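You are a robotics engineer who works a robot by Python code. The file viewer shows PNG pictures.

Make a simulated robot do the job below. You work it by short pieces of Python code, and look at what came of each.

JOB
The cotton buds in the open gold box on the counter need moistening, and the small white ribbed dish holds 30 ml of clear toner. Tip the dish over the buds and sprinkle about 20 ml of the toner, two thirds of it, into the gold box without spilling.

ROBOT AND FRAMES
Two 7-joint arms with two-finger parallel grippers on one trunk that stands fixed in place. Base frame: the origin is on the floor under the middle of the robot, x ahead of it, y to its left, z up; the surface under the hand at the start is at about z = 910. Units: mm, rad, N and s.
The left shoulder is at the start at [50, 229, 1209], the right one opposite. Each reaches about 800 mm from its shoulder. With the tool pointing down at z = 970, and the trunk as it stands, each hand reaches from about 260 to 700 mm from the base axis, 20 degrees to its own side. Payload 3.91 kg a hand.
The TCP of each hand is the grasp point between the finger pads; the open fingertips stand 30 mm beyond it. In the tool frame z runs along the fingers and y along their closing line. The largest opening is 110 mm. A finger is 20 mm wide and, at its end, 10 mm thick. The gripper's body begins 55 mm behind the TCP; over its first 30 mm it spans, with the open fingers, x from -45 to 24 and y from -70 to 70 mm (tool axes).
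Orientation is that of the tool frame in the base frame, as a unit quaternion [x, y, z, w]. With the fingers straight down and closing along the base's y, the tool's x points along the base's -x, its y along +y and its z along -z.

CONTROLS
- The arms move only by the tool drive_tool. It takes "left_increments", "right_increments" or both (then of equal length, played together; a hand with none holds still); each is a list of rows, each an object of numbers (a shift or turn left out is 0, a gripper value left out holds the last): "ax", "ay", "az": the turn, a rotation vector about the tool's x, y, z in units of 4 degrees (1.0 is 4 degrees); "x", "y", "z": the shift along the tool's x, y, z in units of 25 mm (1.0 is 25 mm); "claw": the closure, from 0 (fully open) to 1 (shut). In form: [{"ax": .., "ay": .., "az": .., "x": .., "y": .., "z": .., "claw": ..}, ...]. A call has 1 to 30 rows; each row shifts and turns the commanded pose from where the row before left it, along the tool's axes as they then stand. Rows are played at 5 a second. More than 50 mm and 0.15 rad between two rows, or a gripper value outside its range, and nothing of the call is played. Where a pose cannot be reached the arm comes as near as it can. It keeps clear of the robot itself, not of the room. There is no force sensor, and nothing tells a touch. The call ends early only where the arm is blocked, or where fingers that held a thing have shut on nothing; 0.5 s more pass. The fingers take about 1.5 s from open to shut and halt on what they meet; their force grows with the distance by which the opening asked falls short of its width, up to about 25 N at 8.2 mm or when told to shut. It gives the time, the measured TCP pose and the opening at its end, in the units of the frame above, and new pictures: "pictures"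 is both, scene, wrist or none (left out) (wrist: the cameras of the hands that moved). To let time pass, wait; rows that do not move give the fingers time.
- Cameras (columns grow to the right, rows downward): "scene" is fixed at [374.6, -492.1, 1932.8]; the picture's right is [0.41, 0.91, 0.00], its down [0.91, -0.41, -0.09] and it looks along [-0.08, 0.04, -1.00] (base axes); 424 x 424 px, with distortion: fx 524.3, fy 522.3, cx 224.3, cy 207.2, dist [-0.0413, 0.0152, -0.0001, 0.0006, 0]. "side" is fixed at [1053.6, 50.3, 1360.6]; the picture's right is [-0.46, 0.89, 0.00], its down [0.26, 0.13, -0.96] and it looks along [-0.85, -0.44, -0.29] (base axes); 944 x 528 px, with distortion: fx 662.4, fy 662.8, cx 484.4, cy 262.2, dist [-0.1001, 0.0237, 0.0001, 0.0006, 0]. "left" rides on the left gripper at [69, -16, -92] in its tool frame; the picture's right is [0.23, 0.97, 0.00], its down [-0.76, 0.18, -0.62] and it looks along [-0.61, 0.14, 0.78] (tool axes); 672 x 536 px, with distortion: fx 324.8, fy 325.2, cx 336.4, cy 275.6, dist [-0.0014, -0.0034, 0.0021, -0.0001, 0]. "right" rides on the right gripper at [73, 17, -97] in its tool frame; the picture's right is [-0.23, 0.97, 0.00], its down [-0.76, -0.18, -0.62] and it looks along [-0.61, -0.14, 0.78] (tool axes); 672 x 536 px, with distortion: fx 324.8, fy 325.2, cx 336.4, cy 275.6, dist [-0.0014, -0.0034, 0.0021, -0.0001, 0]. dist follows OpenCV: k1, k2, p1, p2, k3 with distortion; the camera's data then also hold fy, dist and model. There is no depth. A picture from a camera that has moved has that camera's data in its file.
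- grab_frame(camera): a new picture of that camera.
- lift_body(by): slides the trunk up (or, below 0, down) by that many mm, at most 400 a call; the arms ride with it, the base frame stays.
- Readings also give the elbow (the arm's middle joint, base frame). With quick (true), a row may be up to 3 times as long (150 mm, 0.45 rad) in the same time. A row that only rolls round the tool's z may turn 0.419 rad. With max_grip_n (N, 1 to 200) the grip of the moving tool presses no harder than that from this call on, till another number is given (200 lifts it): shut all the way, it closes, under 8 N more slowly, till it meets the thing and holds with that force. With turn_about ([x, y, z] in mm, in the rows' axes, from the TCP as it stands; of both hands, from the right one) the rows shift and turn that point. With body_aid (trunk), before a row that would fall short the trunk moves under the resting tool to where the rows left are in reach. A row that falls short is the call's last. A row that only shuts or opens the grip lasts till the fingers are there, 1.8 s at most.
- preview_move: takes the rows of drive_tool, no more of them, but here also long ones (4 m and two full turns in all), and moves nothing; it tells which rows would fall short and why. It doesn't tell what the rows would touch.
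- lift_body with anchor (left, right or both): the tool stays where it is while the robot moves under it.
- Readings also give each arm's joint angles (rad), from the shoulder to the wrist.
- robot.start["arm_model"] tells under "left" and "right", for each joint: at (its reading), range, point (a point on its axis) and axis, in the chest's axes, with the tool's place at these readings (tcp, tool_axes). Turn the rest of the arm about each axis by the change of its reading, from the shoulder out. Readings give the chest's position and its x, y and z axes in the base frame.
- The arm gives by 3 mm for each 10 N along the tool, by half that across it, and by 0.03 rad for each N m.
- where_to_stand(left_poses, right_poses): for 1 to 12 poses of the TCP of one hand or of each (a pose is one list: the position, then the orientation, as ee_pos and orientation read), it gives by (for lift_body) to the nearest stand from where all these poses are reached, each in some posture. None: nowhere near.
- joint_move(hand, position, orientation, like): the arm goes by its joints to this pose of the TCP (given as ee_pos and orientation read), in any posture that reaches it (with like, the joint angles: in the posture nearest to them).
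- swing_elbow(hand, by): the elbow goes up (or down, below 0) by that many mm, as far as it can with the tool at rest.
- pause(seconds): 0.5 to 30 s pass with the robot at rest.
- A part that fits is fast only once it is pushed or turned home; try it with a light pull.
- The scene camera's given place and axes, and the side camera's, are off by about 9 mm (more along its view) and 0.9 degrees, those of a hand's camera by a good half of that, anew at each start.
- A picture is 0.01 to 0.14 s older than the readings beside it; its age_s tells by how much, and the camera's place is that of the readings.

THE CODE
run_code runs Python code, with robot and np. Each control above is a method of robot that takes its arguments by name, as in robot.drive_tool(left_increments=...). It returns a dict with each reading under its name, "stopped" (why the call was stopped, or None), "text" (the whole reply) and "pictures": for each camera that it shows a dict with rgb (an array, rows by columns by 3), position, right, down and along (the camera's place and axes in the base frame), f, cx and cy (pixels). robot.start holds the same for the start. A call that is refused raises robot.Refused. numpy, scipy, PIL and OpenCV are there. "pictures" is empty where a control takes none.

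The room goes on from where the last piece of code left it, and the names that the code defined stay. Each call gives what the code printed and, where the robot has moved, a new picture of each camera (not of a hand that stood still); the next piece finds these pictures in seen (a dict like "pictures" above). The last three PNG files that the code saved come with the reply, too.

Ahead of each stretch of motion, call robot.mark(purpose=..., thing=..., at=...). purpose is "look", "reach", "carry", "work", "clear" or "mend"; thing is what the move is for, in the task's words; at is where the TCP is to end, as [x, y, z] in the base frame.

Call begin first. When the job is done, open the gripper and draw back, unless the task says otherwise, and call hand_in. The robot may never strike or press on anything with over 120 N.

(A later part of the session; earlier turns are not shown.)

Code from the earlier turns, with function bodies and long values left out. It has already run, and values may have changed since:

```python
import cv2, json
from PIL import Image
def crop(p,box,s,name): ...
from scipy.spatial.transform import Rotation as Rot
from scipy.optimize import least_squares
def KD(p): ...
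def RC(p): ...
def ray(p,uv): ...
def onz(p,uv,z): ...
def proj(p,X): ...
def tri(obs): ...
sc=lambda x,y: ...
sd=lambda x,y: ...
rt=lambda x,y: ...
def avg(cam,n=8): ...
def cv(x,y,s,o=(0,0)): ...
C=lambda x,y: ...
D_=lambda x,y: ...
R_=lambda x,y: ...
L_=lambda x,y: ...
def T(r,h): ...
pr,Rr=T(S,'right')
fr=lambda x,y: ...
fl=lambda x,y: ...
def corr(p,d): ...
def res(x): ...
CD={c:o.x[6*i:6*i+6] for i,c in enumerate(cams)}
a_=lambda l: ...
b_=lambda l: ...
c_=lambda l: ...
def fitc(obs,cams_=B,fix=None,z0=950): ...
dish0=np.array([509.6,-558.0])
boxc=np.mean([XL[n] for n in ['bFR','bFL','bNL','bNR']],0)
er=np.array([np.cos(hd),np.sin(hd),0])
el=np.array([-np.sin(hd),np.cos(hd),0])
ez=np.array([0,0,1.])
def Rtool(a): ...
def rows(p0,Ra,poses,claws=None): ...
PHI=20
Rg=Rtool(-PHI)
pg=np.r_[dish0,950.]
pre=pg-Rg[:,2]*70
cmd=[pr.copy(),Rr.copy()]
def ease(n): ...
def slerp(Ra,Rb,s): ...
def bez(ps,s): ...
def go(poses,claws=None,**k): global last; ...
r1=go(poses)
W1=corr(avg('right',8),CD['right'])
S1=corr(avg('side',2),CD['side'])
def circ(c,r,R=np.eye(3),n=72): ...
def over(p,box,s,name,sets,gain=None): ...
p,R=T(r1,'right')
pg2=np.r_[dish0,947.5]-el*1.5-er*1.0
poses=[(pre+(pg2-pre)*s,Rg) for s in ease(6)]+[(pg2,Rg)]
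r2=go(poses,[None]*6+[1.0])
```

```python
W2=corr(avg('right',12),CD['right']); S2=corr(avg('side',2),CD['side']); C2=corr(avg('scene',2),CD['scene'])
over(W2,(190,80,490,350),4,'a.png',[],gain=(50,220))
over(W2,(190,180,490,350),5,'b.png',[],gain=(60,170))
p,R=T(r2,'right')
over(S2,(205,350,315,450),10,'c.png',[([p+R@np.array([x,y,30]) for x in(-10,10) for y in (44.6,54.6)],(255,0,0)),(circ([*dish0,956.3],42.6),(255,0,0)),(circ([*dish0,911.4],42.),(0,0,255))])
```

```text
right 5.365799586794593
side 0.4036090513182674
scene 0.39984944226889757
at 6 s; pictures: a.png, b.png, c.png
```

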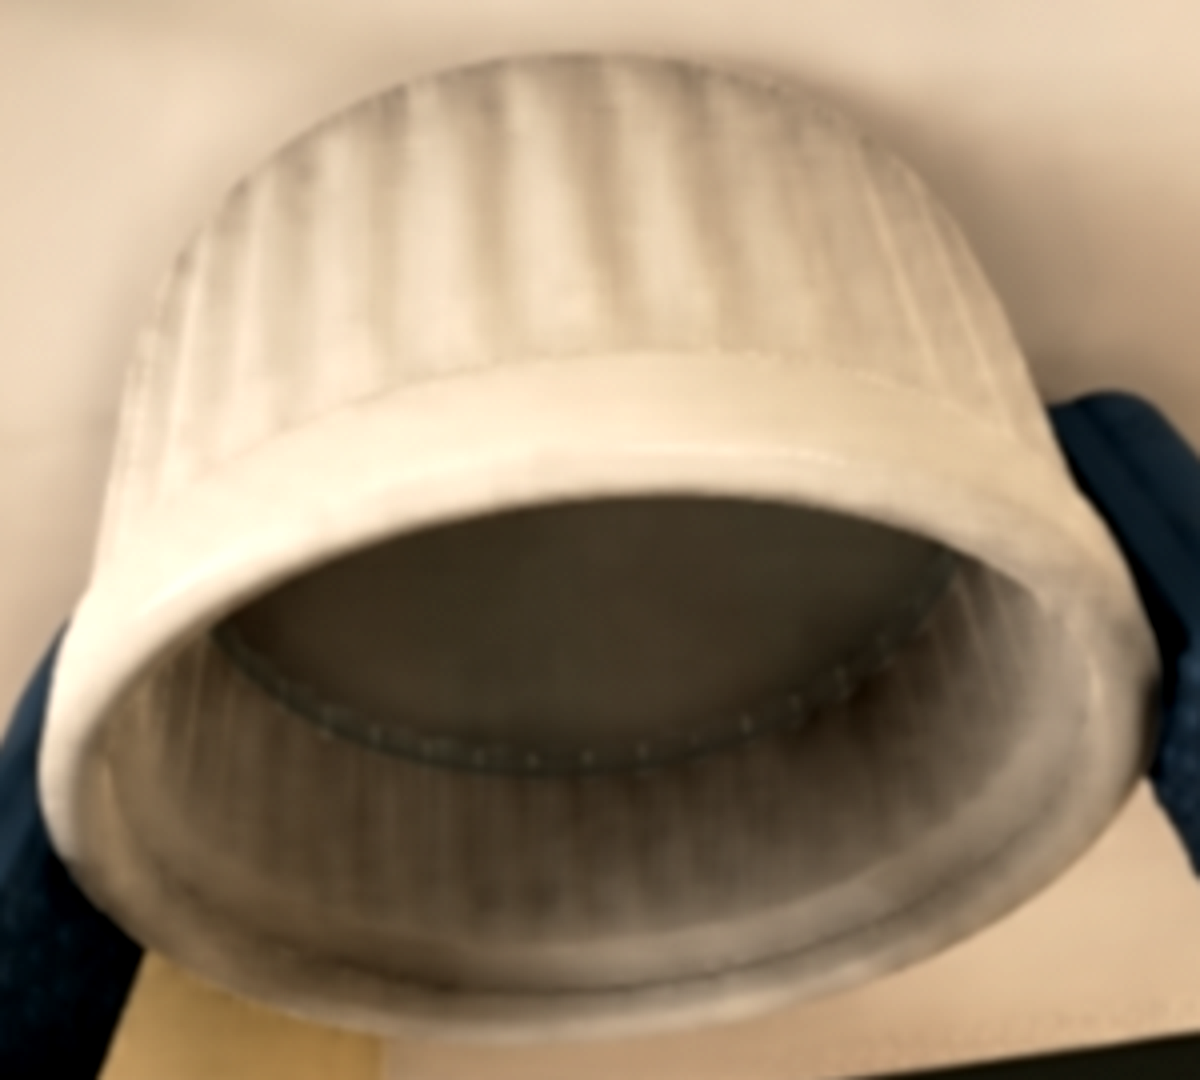

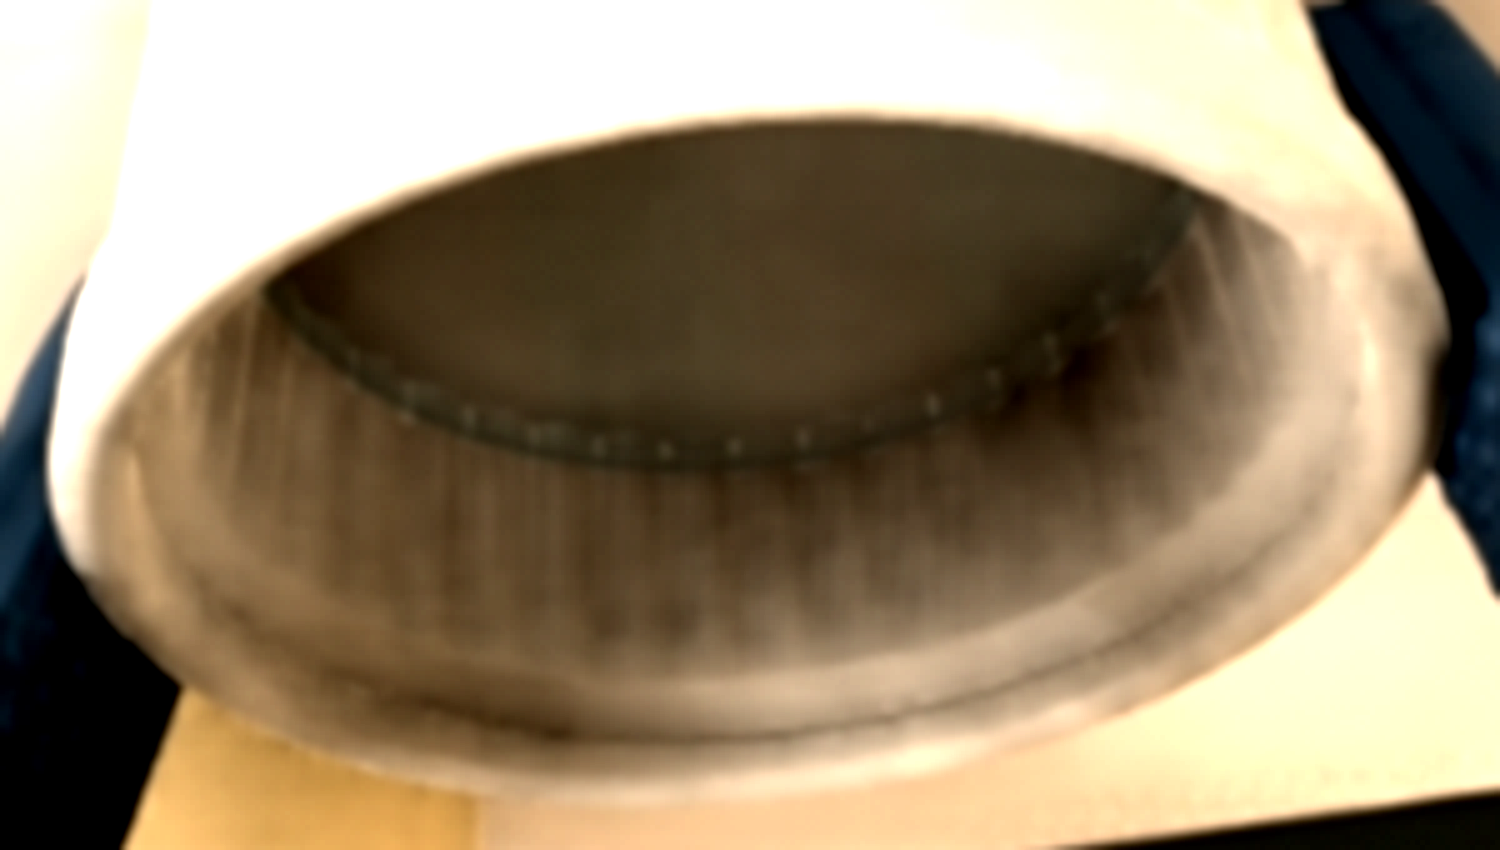

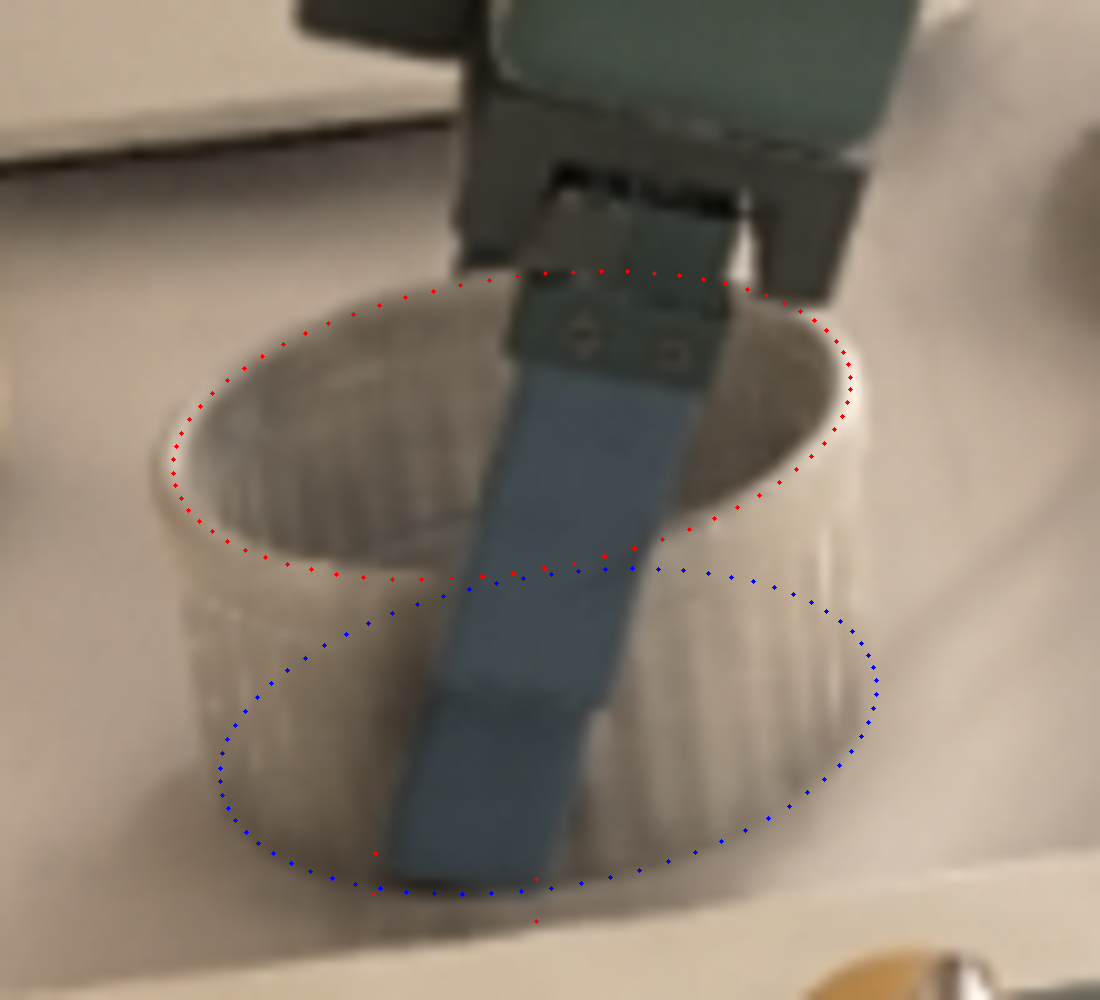

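```python
from scipy.ndimage import map_coordinates, gaussian_filter
def refine(p,pts,w=2.5,chan=None,sig=.8):
    g=p['rgb'].astype(float); g=g.mean(2) if chan is None else chan(g); g=gaussian_filter(g,sig)
    pts=np.array(pts,float); out=[]
    tg=np.gradient(pts,axis=0)
    for q,t in zip(pts,tg):
        t=t/np.linalg.norm(t); n=np.array([-t[1],t[0]]); s=np.arange(-w,w+.01,.1)
        pr_=np.mean([map_coordinates(g,((q+t*k)[None]+s[:,None]*n).T[::-1],order=3) for k in (-2,-1,0,1,2)],0)
        d=np.abs(np.gradient(pr_)); out.append(q+n*s[np.argmax(d)])
    return np.array(out)
f1=lambda l:[cv(x,y,5,(230,45)) for x,y in l]; f2=lambda l:[cv(x,y,4,(190,80)) for x,y in l]; f2b=lambda l:[cv(x,y,5,(190,180)) for x,y in l]
E={}
E[1,'in']=refine(W1,f1([(190,560),(250,492),(330,440),(440,400),(560,383),(680,395),(780,432),(850,480)]))
E[1,'out']=refine(W1,f1([(92,660),(90,730),(110,820),(170,905),(270,972),(390,1010),(520,1019),(660,996),(780,945),(880,868)]))
E[1,'liq']=refine(W1,f1([(190,625),(235,692),(310,750),(400,787),(500,802),(600,794),(700,760),(780,708),(835,635),(862,545)]))
E[1,'base']=np.array(f1([(230,215),(350,130),(520,90),(680,115),(800,205)]))
E[1,'floor']=np.array(f1([(260,685),(350,738),(500,768),(620,752),(740,692),(815,600)]))
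E[2,'in']=refine(W2,f2([(220,618),(300,568),(400,528),(520,501),(660,492),(800,505),(920,540)]))
E[2,'out']=refine(W2,f2([(52,680),(39,770),(55,845),(190,968),(300,1010),(420,1035),(560,1040),(720,1022),(880,975),(1020,900),(1110,815)]))
E[2,'liq']=refine(W2,f2b([(280,315),(360,388),(460,437),(570,463),(690,471),(820,458),(940,422),(1060,362),(1160,280)]),chan=lambda g:g[...,0]/g[...,1]*100,sig=1.2)
E[2,'base']=refine(W2,f2([(240,180),(330,118),(440,73),(580,53),(720,70),(830,115)]))
E[2,'floor']=np.array(f2b([(360,335),(470,392),(600,420),(730,424),(870,402),(990,362),(1100,295)]))
WW={1:W1,2:W2}
aa=np.linspace(0,2*np.pi,1440,endpoint=False); U=np.c_[np.cos(aa),np.sin(aa),0*aa]
def tordist(p,uv,c,Rm):
    o_,d=ray(p,uv); X=c+U*Rm-o_; return np.linalg.norm(np.cross(X,d),axis=1).min()
def dres(x,show=False):
    r=[]; rr=x[6]; Rm=45-rr
    for k in (1,2):
        p=corr(WW[k],np.r_[0,0,0,x[13:16]]); c=x[3*k-3:3*k]   # centre of the rim's top
        for e in('in','out'):
            v=[tordist(p,uv,c-ez*rr,Rm)-rr for uv in E[k,e]]; r+=v
            if show: print(k,e,np.round(v,2))
        for e,i,w in(('liq',7,1),('floor',9,.5),('base',11,.4)):
            v=[w*(np.linalg.norm(onz(p,uv,c[2]-x[i])[:2]-c[:2])-x[i+1]) for uv in E[k,e]]; r+=v
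            if show: print(k,e,np.round(v,2))
    r+=list(x[13:16]/.008*.2)+[(x[11]-45.4)*.2]
    return r
s=least_squares(dres,[509,-557,954,510,-557,953,2.2,30.5,37.5,36,37,45,42,0,0,0],loss='soft_l1',f_scale=.3,x_scale='jac'); DM=s.x
print(DM,np.degrees(DM[13:])); _=dres(DM,True)
```

```text
[ 510.42 -557.55  952.85  509.76 -556.36  955.01    2.55   30.45   37.77
   36.01   37.78   45.04   41.86    0.      0.      0.  ] [0.14 0.03 0.08]
1 in [ 0.26  0.14 -0.14 -0.09  0.1  -0.03 -0.03  0.03]
1 out [-0.39 -0.13  0.17  0.65  0.62  0.53  0.25 -0.3  -0.88 -1.01]
1 liq [-0.16 -0.04 -0.04  0.02  0.09 -0.04 -0.09  0.05  0.08  0.2 ]
1 floor [ 0.23 -0.22 -0.4  -0.15  0.15 -0.14]
1 base [ 0.05 -0.02  0.02  0.24  0.08]
2 in [ 0.19 -0.21 -0.09 -0.06 -0.09 -0.03  0.07]
2 out [ 0.07 -0.17  0.14  0.15 -0.03 -0.63 -0.69  0.15  0.33  0.07 -0.04]
2 liq [ 0.02  0.19  0.12 -0.43 -0.29  0.14  0.82 -0.04 -0.46]
2 floor [-0.01  0.04 -0.18 -0.14  0.06  0.56  0.86]
2 base [ 0.04  0.01 -0.   -0.05 -0.07 -0.44]
at 6 s; pictures: none, as the robot has not moved
```

```python
p2,R2=T(r2,'right')
cT=R2.T@(DM[3:6]-p2); lipT=cT+Rg.T@(er*42.5); OFF=np.array([2.5,0,1.5])
Lxy=boxc*[1,1,0]+er*8
def pourpose(th,dr=0,dl=0):
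    R=Rtool(th-PHI); lip=Lxy+er*dr+el*dl+ez*(949+45.4*np.cos(np.radians(th))); return lip-OFF-R@lipT,R
sm=lambda t:(lambda t:t*t*(3-2*t))(np.clip(t,0,1))
pe,Re=pourpose(40); poses=[]
for i in range(1,25):
    poses.append((bez([pg2,pg2+ez*95,pe+[70,-8,22],pe],sm(i/17)),Rtool(40*sm((i-12)/12)-PHI)))
for p,R in poses:
    bot=circ(p+OFF+R@(cT-Rg.T@ez*45.4),43,R@Rg.T); q=bot-boxc; a,b=q@er,q@el
    d=np.hypot(np.abs(np.maximum(np.abs(a)-78,np.abs(b)-48)),np.maximum(q[:,2],0)); print(round(d.min()),end=' ')
pv=robot.preview_move(right_increments=rows(cmd[0],cmd[1],poses+[pourpose(t) for t in(50,58,64,70,75)]))['text']; print(pv)
if pv.startswith('every row'):
    robot.mark(purpose='carry',thing='small white ribbed dish',at=pe.tolist())
    r3=go(poses)
```

```text
58 58 56 51 46 41 37 36 38 38 36 33 29 25 22 21 20 20 19 19 19 20 20 20 every row is in reach
t: 10.5
left_ee_pos: [353.2, -15.4, 1273.1]
left_orientation: [-0.001, 1.0, 0.0, 0.0]
left_finger_gap: 110.2
left_joint angles: [2.368, 0.199, -1.691, 1.548, -0.794, 1.642, -1.812]
left_elbow: [265.5, 270.0, 1428.9]
right_ee_pos: [276.8, -513.2, 1002.9]
right_orientation: [0.376, 0.911, 0.066, -0.159]
right_finger_gap: 89.2
right_joint angles: [0.227, 1.894, -0.63, 1.723, -1.059, 1.417, -2.47]
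right_elbow: [43.9, -526.2, 1301.4]
right joints allow a turn about the tool's z of: [6.109, -0.524]
trunk travel left (down, up): [-429.0, 74.0]
chest position: [0.5, -0.6, 1208.5]
chest axes: [[1.0, 0.0, -0.0001], [0.0, 1.0, 0.0001], [0.0001, -0.0001, 1.0]]
err [3.04 0.26 0.17] [-0.1  -0.16  0.14]
at 10 s; pictures: scene, right, side
```

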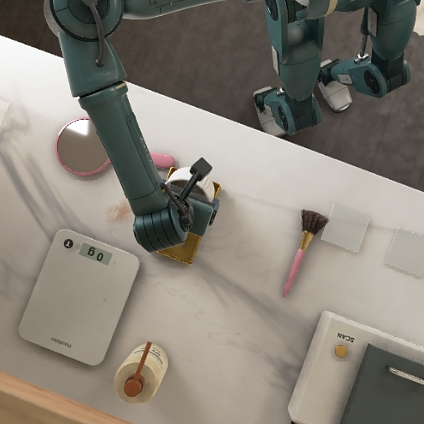

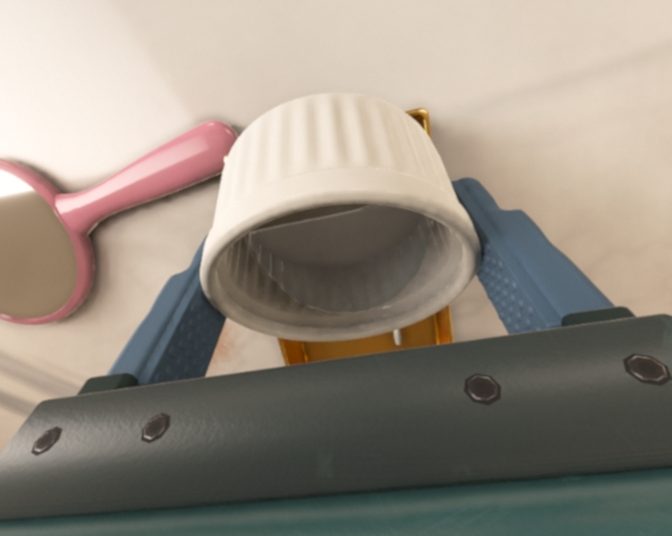

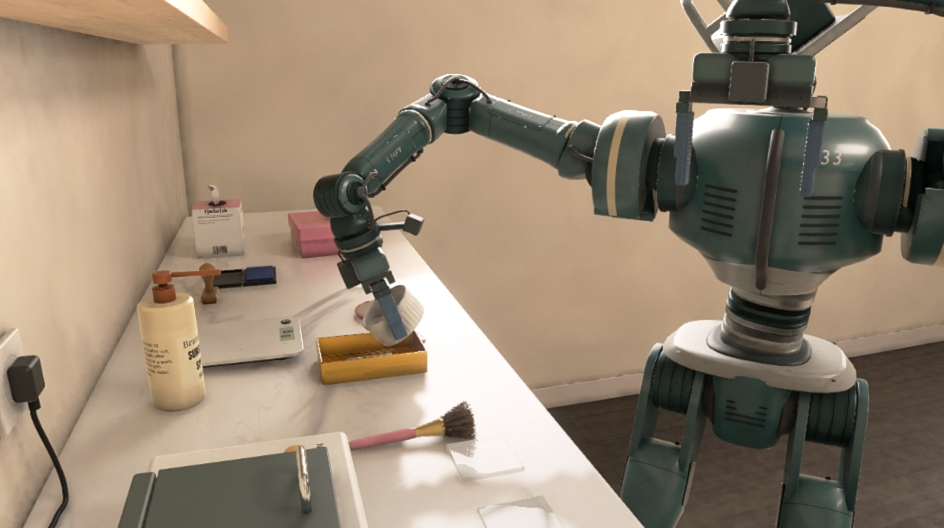

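```python
W3=corr(avg('right',12),CD['right']); S3=corr(avg('side',2),CD['side'])
# camera in the dish frame (origin: rim top centre, X = er, Y = el, Z up)
Wd=corr(W2,np.r_[0,0,0,DM[13:16]]); F=np.array([er,el,ez])
def dcam(W): return dict(Wd,rgb=W['rgb'],position=F@(Wd['position']-DM[3:6]),right=F@Wd['right'],down=F@Wd['down'],along=F@Wd['along'])
def up(r): return F@R2@T(r,'right')[1].T@ez
def vol(prof,n,d):
    z=np.linspace(prof[0][0],prof[0][-1],800); r=np.interp(z,*prof); x=np.clip((d-n[2]*z)/np.hypot(n[0],n[1])/r,-1,1)
    return np.trapezoid(r*r*(np.arccos(-x)+x*np.sqrt(1-x*x)),z)/1000
from scipy.optimize import brentq
def level(prof,n,V): return brentq(lambda d:vol(prof,n,d)-V,-70,30)
def outline(prof,n,d):
    h=np.array([n[0],n[1],0]);m=np.linalg.norm(h);h/=m;t=np.cross(ez,h);o_=[]
    for i,z in enumerate(np.linspace(prof[0][0],0,60)):
        r=np.interp(z,*prof);x=(d-n[2]*z)/m
        if abs(x)<r:
            y=np.sqrt(r*r-x*x)
            for yy in (np.linspace(-y,y,20) if i==0 else (-y,y)): o_.append(h*x+t*yy+ez*z)
    return np.array(o_)
def lipd(prof,n):
    z=np.linspace(-5,0,50); return np.max(-np.hypot(n[0],n[1])*np.interp(z,*prof)+n[2]*z)
PA=([-37.2,-2.55,-1.3,-.4,0],[37.5,39.9,40.25,41.1,42.4]); PB=([-37.15,0],[37.77,37.77])
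n3=up(r3); print(n3,np.degrees(np.arccos(n3[2])))
over(dcam(W3),(190,180,490,350),5,'a.png',[],gain=(60,190))
over(dcam(W3),(190,180,490,350),5,'b.png',[(outline(PA,n3,level(PA,n3,30)),(255,0,0)),(outline(PB,n3,level(PB,n3,30)),(0,255,0))],gain=(60,190))
print(refine(W3,E[2,'in'])-E[2,'in'])
p,R=T(r3,'right'); lip=p+R@lipT; print('lip',lip,(lip-boxc)@er,(lip-boxc)@el)
over(S3,(300,265,450,395),8,'c.png',[(circ(p+R@cT,42.5,R@Rg.T),(255,0,0)),([lip-ez*k for k in range(0,70,4)],(0,0,255))])
for th in range(40,72,2):
    n=np.array([-np.sin(np.radians(th)),0,np.cos(np.radians(th))]); print(th,round(vol(PA,n,lipd(PA,n)),1),round(vol(PB,n,lipd(PB,n)),1))
```

```text
right 4.3973648504512415
side 0.4027740995762712
[-0.64  0.    0.77] 39.799483723752424
[[ 0.38  0.59]
 [-0.83 -1.71]
 [-0.56 -2.02]
 [-0.31 -2.08]
 [ 0.    0.3 ]
 [ 0.39 -2.47]
 [-0.05  0.19]]
lip [ 301.72 -539.58  982.56] 8.267467519312156 0.6688264508170418
40 37.4 43.7
42 33.7 39.8
44 30.2 36.2
46 27.1 32.9
48 24.3 29.9
50 21.8 27.1
52 19.5 24.6
54 17.4 22.2
56 15.4 20.0
58 13.6 17.9
60 11.9 16.0
62 10.4 14.2
64 8.9 12.6
66 7.6 11.0
68 6.4 9.6
70 5.3 8.2
at 11 s; pictures: a.png, b.png, c.png
```

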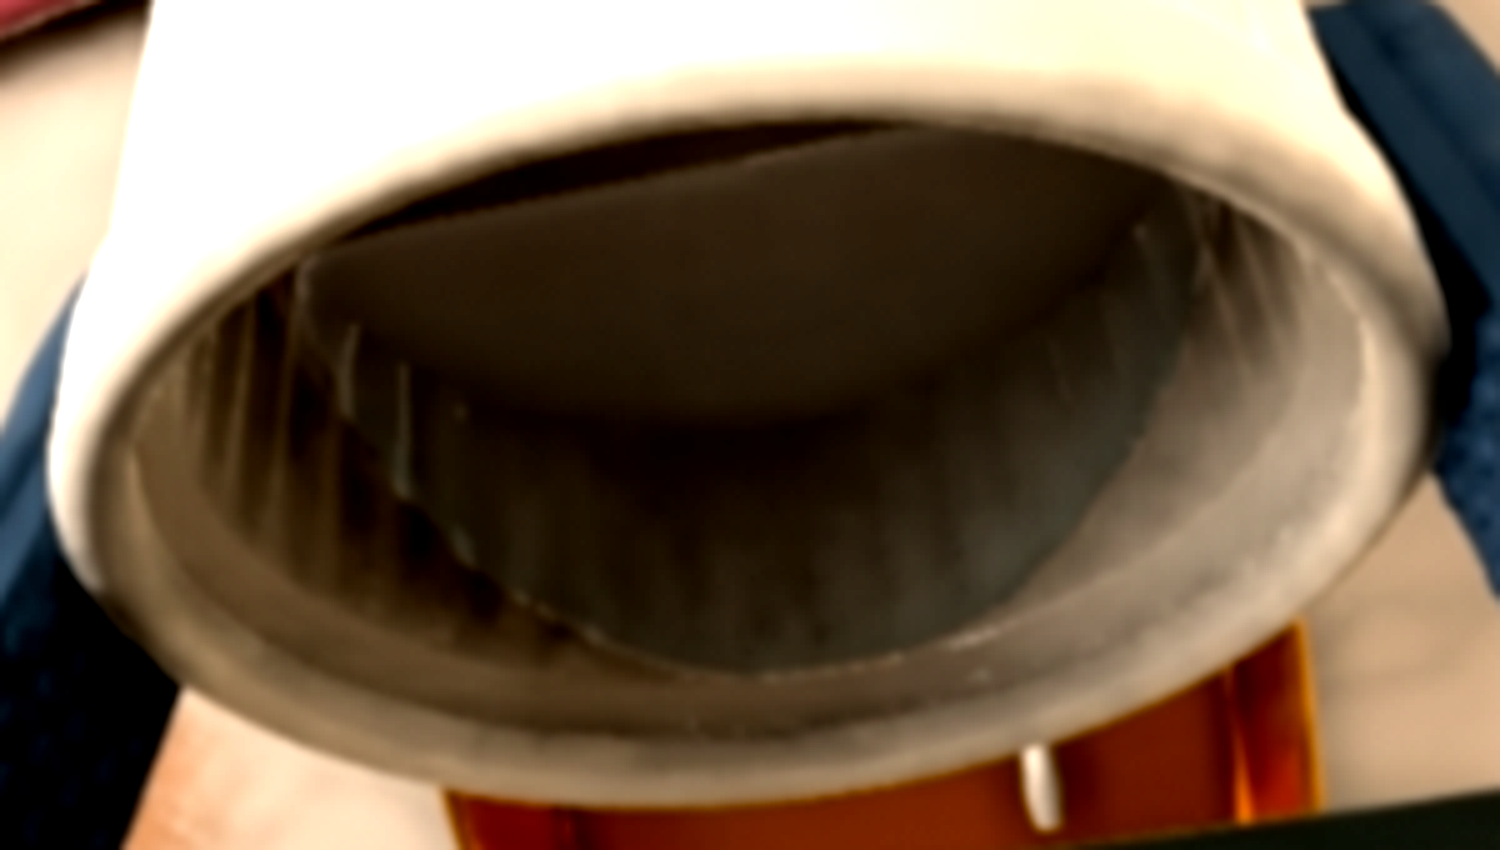

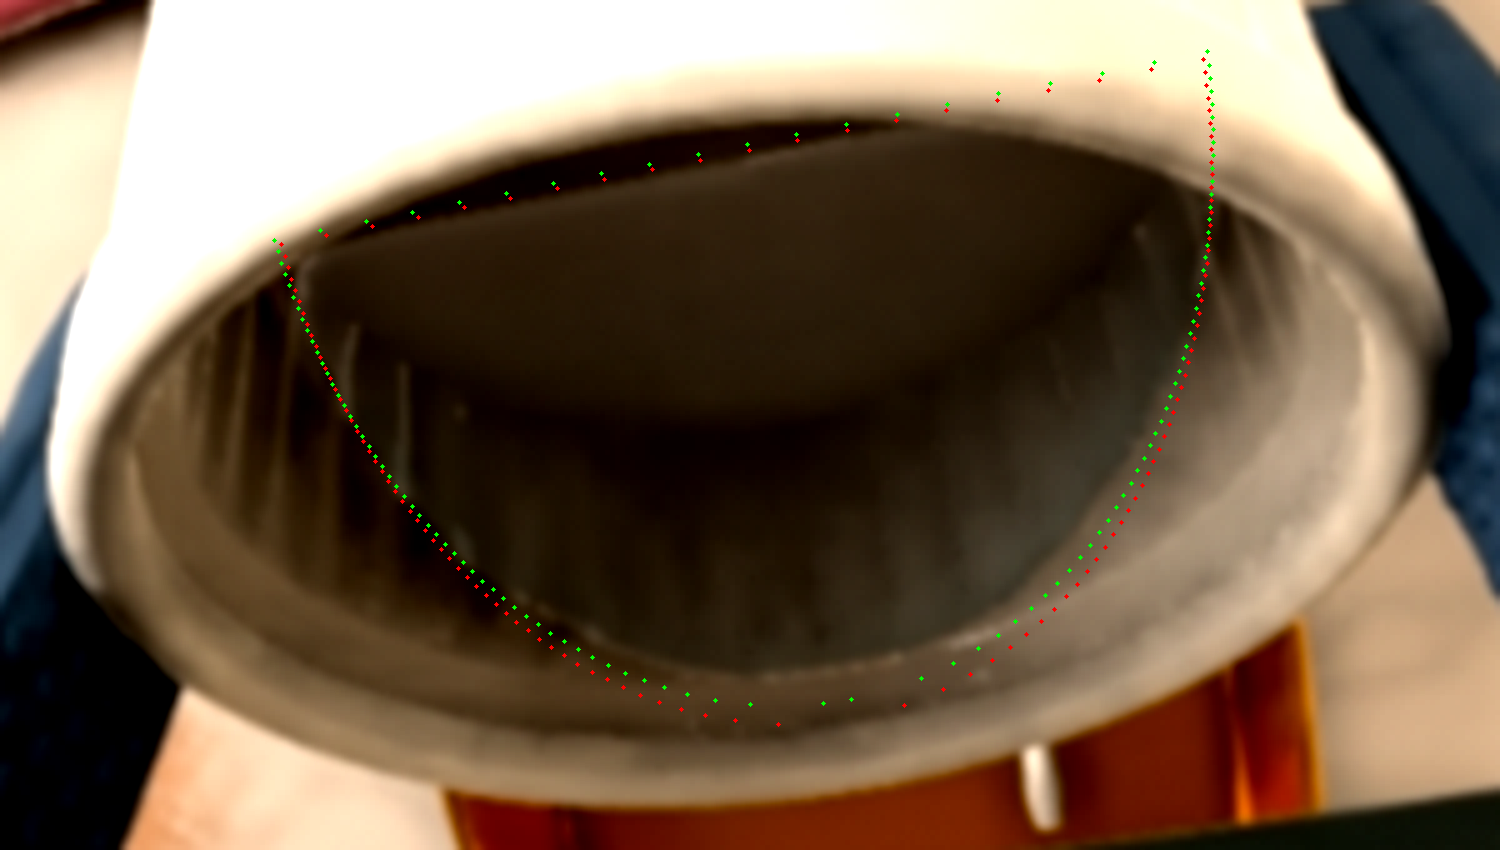

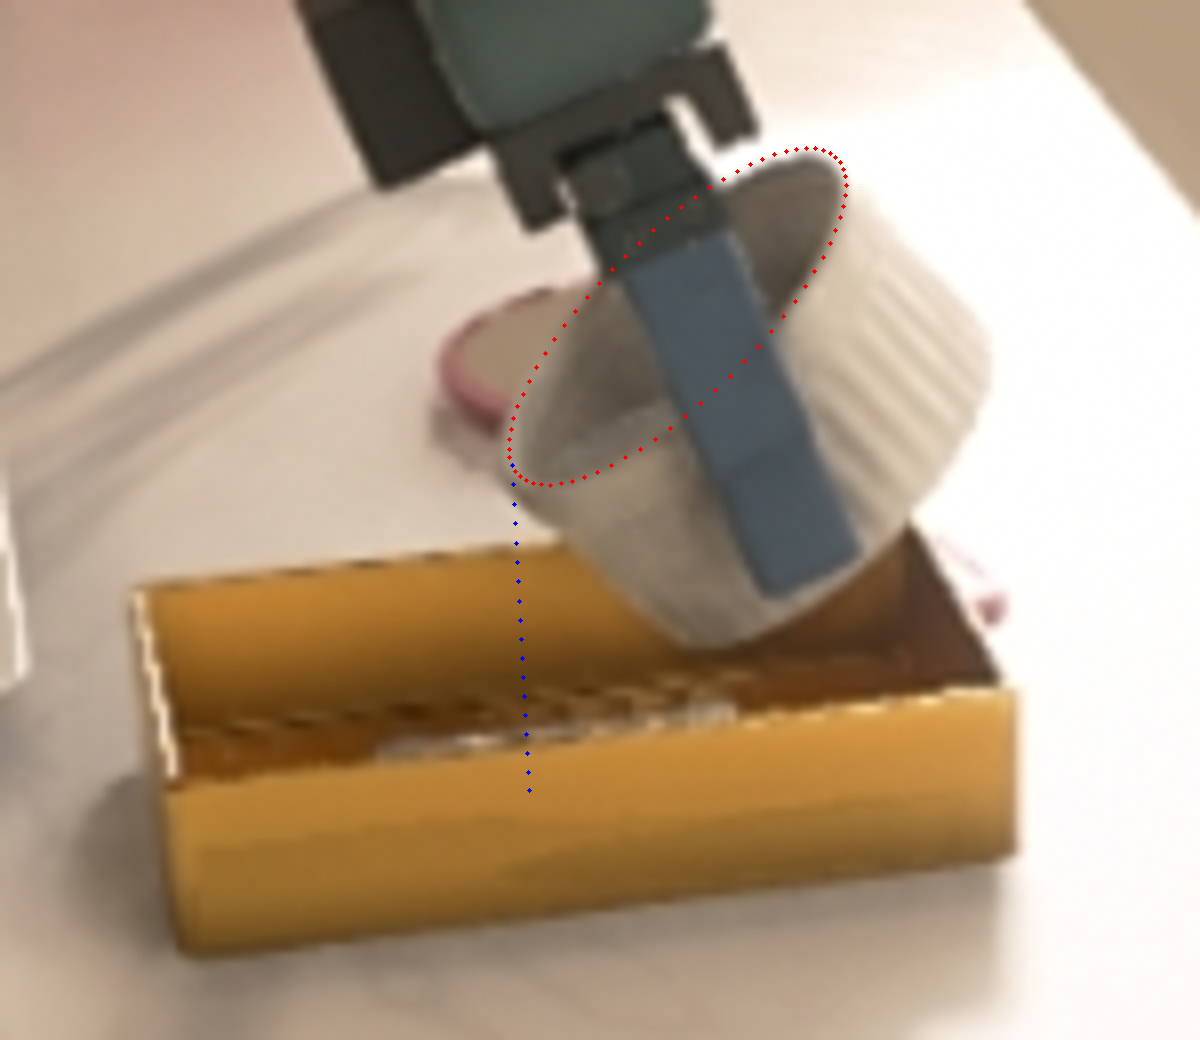

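```python
robot.mark(purpose='work',thing='toner into the gold box',at=pourpose(59)[0].tolist())
t=np.arange(1,19)/18; ths=40+19*(0.5*t+0.5*np.sin(t*np.pi/2))
r4=go([pourpose(a) for a in ths],pictures='both')
for k,p in r4['pictures'].items(): print(k,p.get('age_s'))
over(r4['pictures']['right'],(190,180,490,370),4,'a.png',[],gain=(50,200))
if 'side' in r4['pictures']: over(r4['pictures']['side'],(300,265,450,395),6,'c.png',[])
```

```text
t: 15.4
left_ee_pos: [353.3, -15.6, 1273.1]
left_orientation: [-0.001, 1.0, 0.0, 0.0]
left_finger_gap: 110.2
left_joint angles: [2.368, 0.199, -1.691, 1.548, -0.794, 1.642, -1.812]
left_elbow: [265.5, 270.0, 1428.9]
right_ee_pos: [283.2, -519.3, 1000.9]
right_orientation: [0.36, 0.871, 0.127, -0.31]
right_finger_gap: 89.2
right_joint angles: [0.206, 1.477, -0.286, 1.386, -1.223, 2.021, -2.435]
right_elbow: [75.6, -540.4, 1178.9]
right joints allow a turn about the tool's z of: [5.411, -0.524]
trunk travel left (down, up): [-429.0, 74.0]
chest position: [0.6, -0.8, 1208.5]
chest axes: [[1.0, 0.0, -0.0003], [0.0, 1.0, 0.0003], [0.0003, -0.0003, 1.0]]
err [ 3.34  0.26 -1.11] [0.02 0.18 0.13]
scene 0.083
right 0.089
at 15 s; pictures: scene, right, side, a.png
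```

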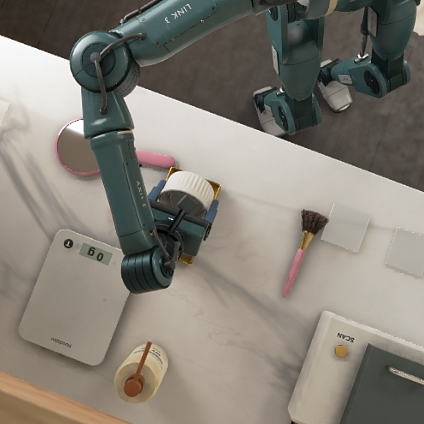

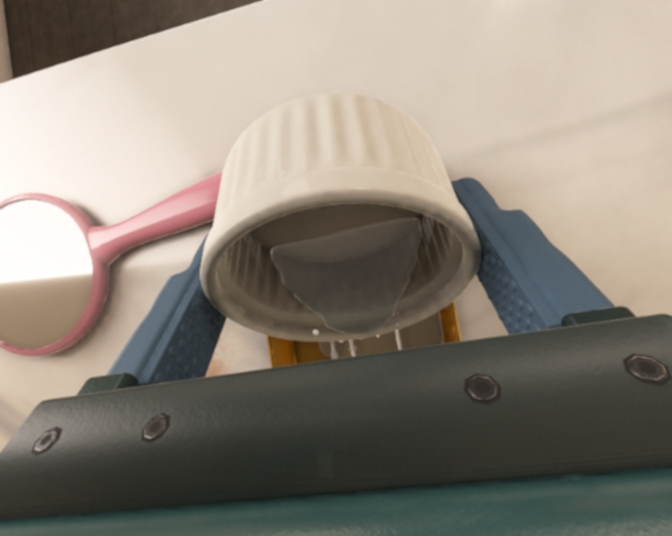

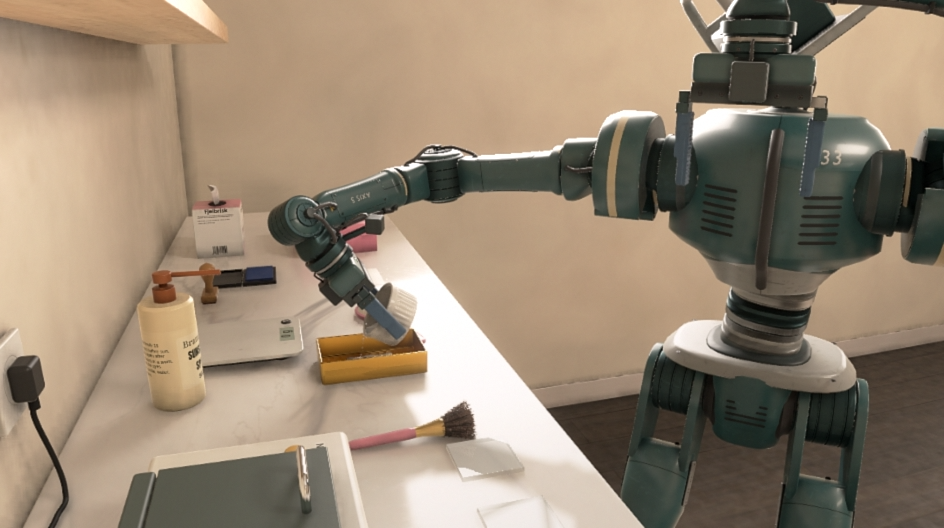

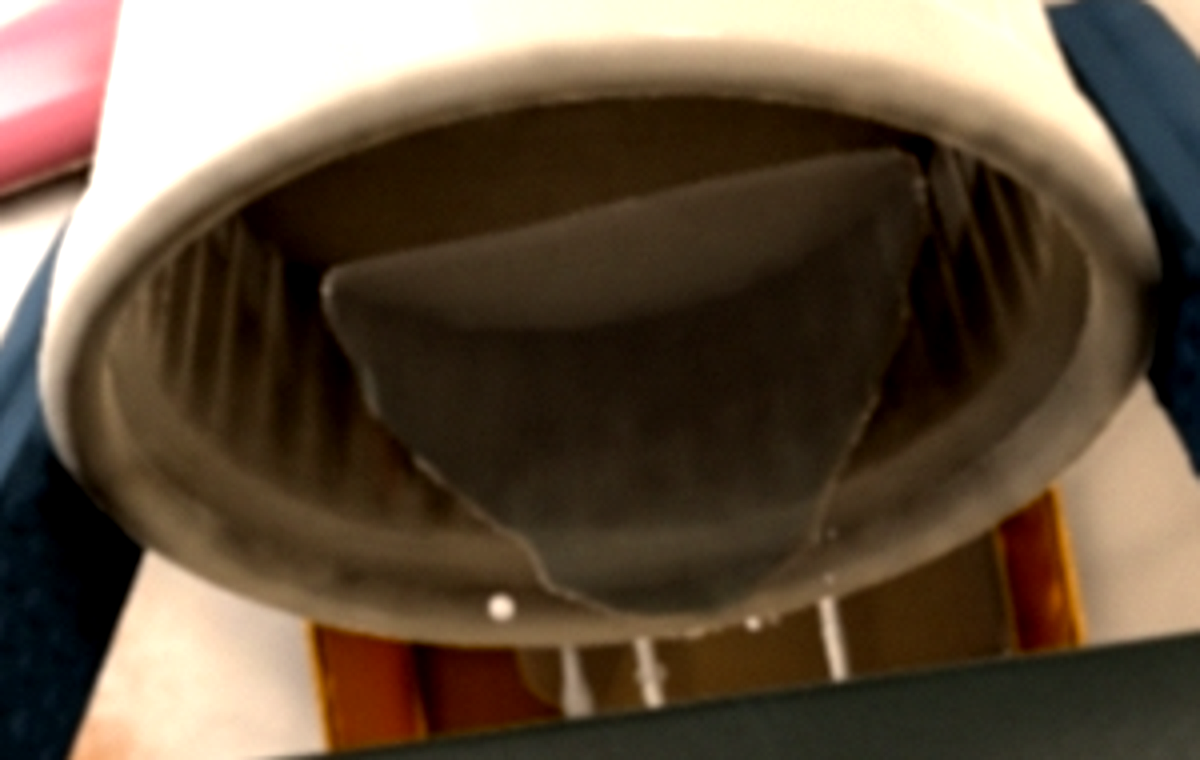

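```python
W4a=r4['pictures']['right']
W4=corr(avg('right',12),CD['right']); S4=corr(avg('side',2),CD['side'])
n4=up(r4); print(np.degrees(np.arccos(n4[2])))
over(dcam(W4),(190,180,490,370),5,'a.png',[],gain=(60,170))
over(dcam(W4),(190,180,490,370),5,'b.png',[(outline(PA,n4,level(PA,n4,V)),c) for V,c in((10,(255,0,0)),(15,(0,255,0)),(20,(0,100,255)))],gain=(60,170))
over(S4,(300,265,450,395),8,'c.png',[])
```

```text
right 5.123397701934356
side 0.4030823997389146
59.118492697272394
at 18 s; pictures: a.png, b.png, c.png
```

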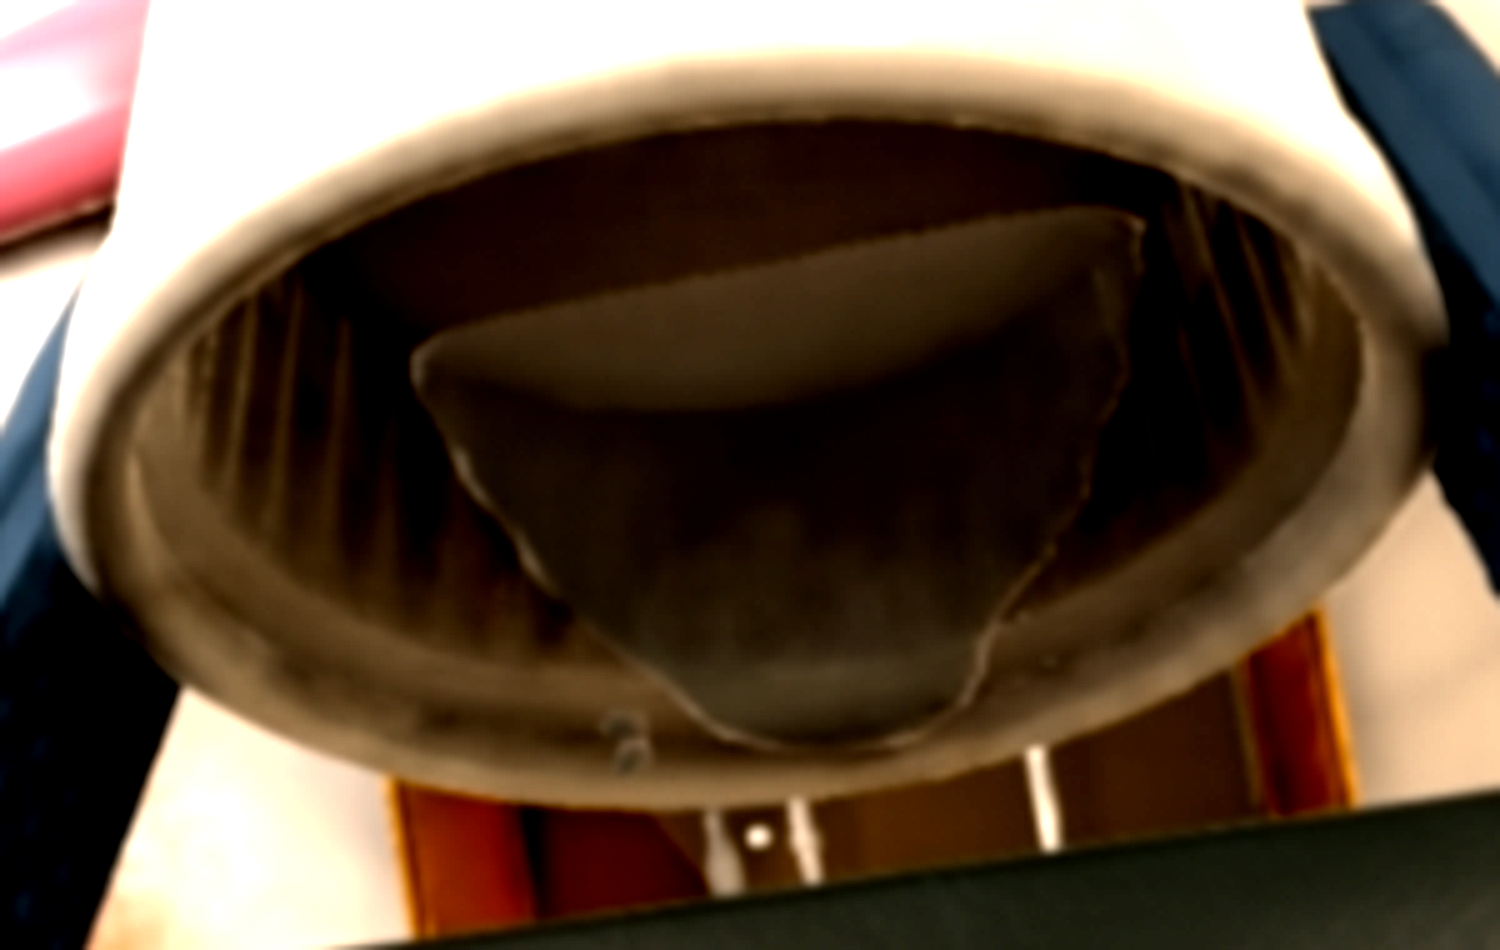

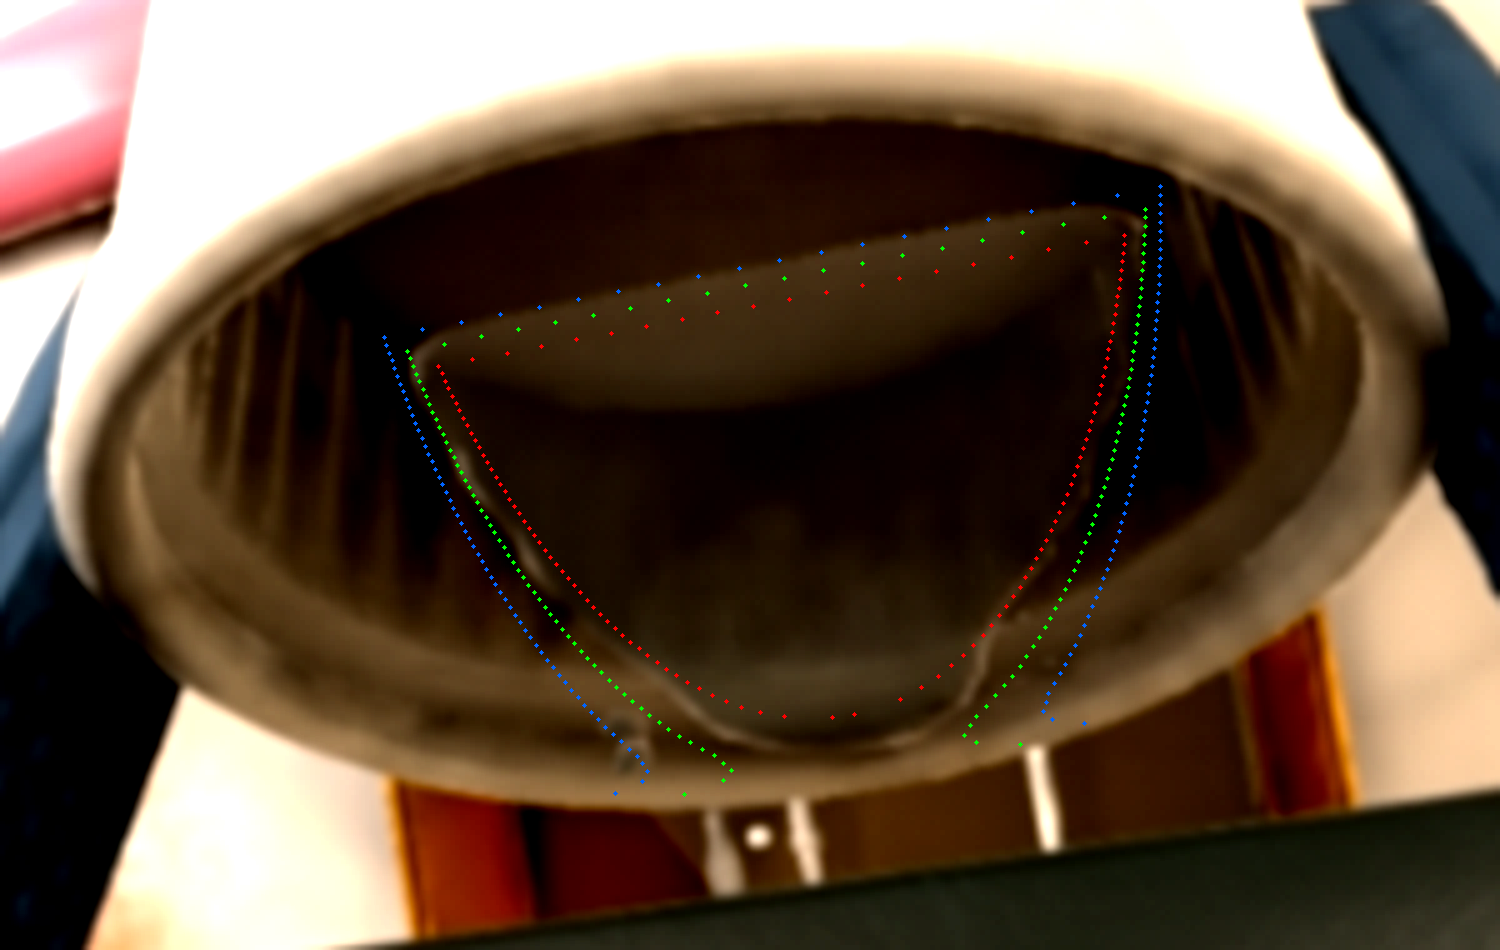

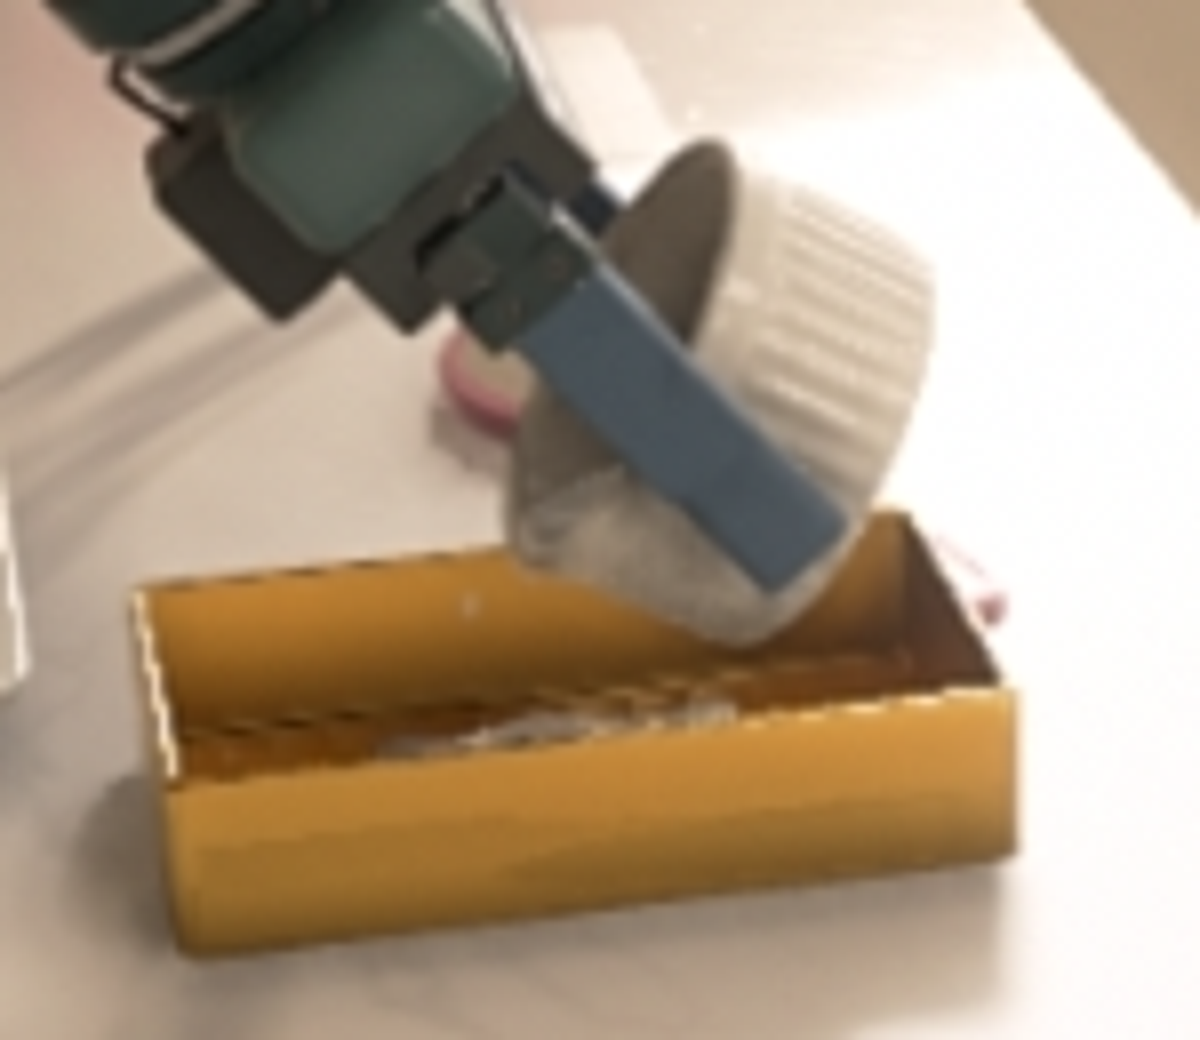

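```python
O={}
O['3f']=f2b([(380,232),(480,211),(600,188),(750,160),(880,134)])
O['3w']=f2b([(303,295),(345,405),(405,495),(468,562),(535,603),(595,638),(1030,580),(1085,515),(1138,440),(1175,350),(1200,270)])
O['4f']=f2b([(500,318),(600,295),(700,276),(800,254),(900,233),(1000,215)])
O['4w']=f2b([(425,405),(460,460),(480,497),(525,552),(545,585),(600,635),(1020,592),(1050,550),(1085,490),(1100,430),(1122,375),(1135,270)])
O['2w']=list(E[2,'liq'])
dc=dcam(W4)
def onpl(uv,n,d,cam=None):
    o_,v=ray(cam or dc,uv); return o_+v*(d-n@o_)/(n@v)
def prof_(x): return ([-x[0],-x[0]+1,-x[0]+3,-9,-7,-2.5,-1.3,-.4,0],[x[1]-2.5,x[1]-.6,x[1]+x[2]*3,x[1]+x[2]*(x[0]-9),39.9,39.9,40.25,41.1,42.4])
def vres(x,wv=0,show=False):
    hf,r0,tp,d2,d3,d4=x; r=[]
    for k,n,d in(('2',ez,d2),('3',n3,d3),('4',n4,d4)):
        X=np.array([onpl(uv,n,d) for uv in O[k+'w']]); v=np.hypot(X[:,0],X[:,1])-(r0+tp*(X[:,2]+hf)); r+=list(v)
        if show: print(k,'w',v.round(1),X[:,2].round(0))
        if k+'f' in O:
            X=np.array([onpl(uv,n,d) for uv in O[k+'f']]); r+=list(X[:,2]+hf)
            if show: print(k,'f',(X[:,2]+hf).round(1))
    pf=prof_(x); V2=vol(pf,np.array([1e-2,0,1]),d2); V3=vol(pf,n3,d3)
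    r+=[(d2+30.4)*1.,wv*(V2-V3)]
    if show: print('V',V2,V3,vol(pf,n4,d4),'lip head',d4-lipd(pf,n4))
    return r
for wv in (0,.3):
    s=least_squares(vres,[37,37.5,.05,-30.4,level(PA,n3,30),level(PA,n4,13)],args=(wv,),diff_step=1e-3); print(s.x); vres(s.x,wv,True)
VX=s.x; PF=prof_(VX); head=VX[5]-lipd(PF,n4)
for th in range(59,69):
    n=np.array([-np.sin(np.radians(th)),0,np.cos(np.radians(th))]); print(th,round(vol(PF,n,lipd(PF,n)+head),1))
print(robot.preview_move(right_increments=rows(cmd[0],cmd[1],[pourpose(t) for t in(60,61,62,63,64,65,66)]))['text'])
```

```text
[ 37.77  37.84  -0.02 -30.37 -29.66 -33.47]
2 w [ 0.1  0.2  0.1 -0.5 -0.3  0.1  0.8 -0.1 -0.4] [-30. -30. -30. -30. -30. -30. -30. -30. -30.]
3 w [-0.3  0.7  1.   1.   0.1  0.1 -0.1 -0.3  0.1  0.1  0.5] [-35. -28. -23. -18. -15. -12. -12. -15. -19. -23. -27.]
3 f [0.5 0.5 0.6 0.7 0.7]
4 w [ 0.  -0.3 -0.  -0.3  0.1 -0.1 -0.4 -0.3 -0.  -0.5 -0.1 -0.8] [-32. -28. -25. -20. -17. -13. -11. -13. -17. -22. -25. -33.]
4 f [-0.2 -0.4 -0.4 -0.6 -0.7 -0.6]
V 32.68864901993605 27.495314417777355 15.207998123257186 lip head 1.7486389435854264
[ 37.1   37.58  -0.04 -30.14 -28.66 -32.55]
2 w [ 0.3  0.4  0.2 -0.4 -0.3  0.1  0.9  0.1 -0.2] [-30. -30. -30. -30. -30. -30. -30. -30. -30.]
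3 w [-0.4  0.6  0.8  0.8 -0.  -0.1 -0.1 -0.3  0.1  0.2  0.5] [-34. -28. -22. -18. -15. -12. -11. -14. -18. -23. -27.]
3 f [0.6 0.5 0.6 0.7 0.7]
4 w [-0.3 -0.5 -0.2 -0.4  0.  -0.1 -0.3 -0.2  0.1 -0.5 -0.1 -0.9] [-32. -27. -24. -19. -17. -12. -10. -13. -17. -21. -25. -32.]
4 f [-0.3 -0.5 -0.5 -0.7 -0.8 -0.7]
V 30.146044889913327 27.73688172597822 15.523473780997815 lip head 2.6641170390135613
59 15.6
60 14.7
61 13.9
62 13.0
63 12.2
64 11.4
65 10.7
66 10.0
67 9.3
68 8.6
every row is in reach
at 18 s; pictures: scene, side
```

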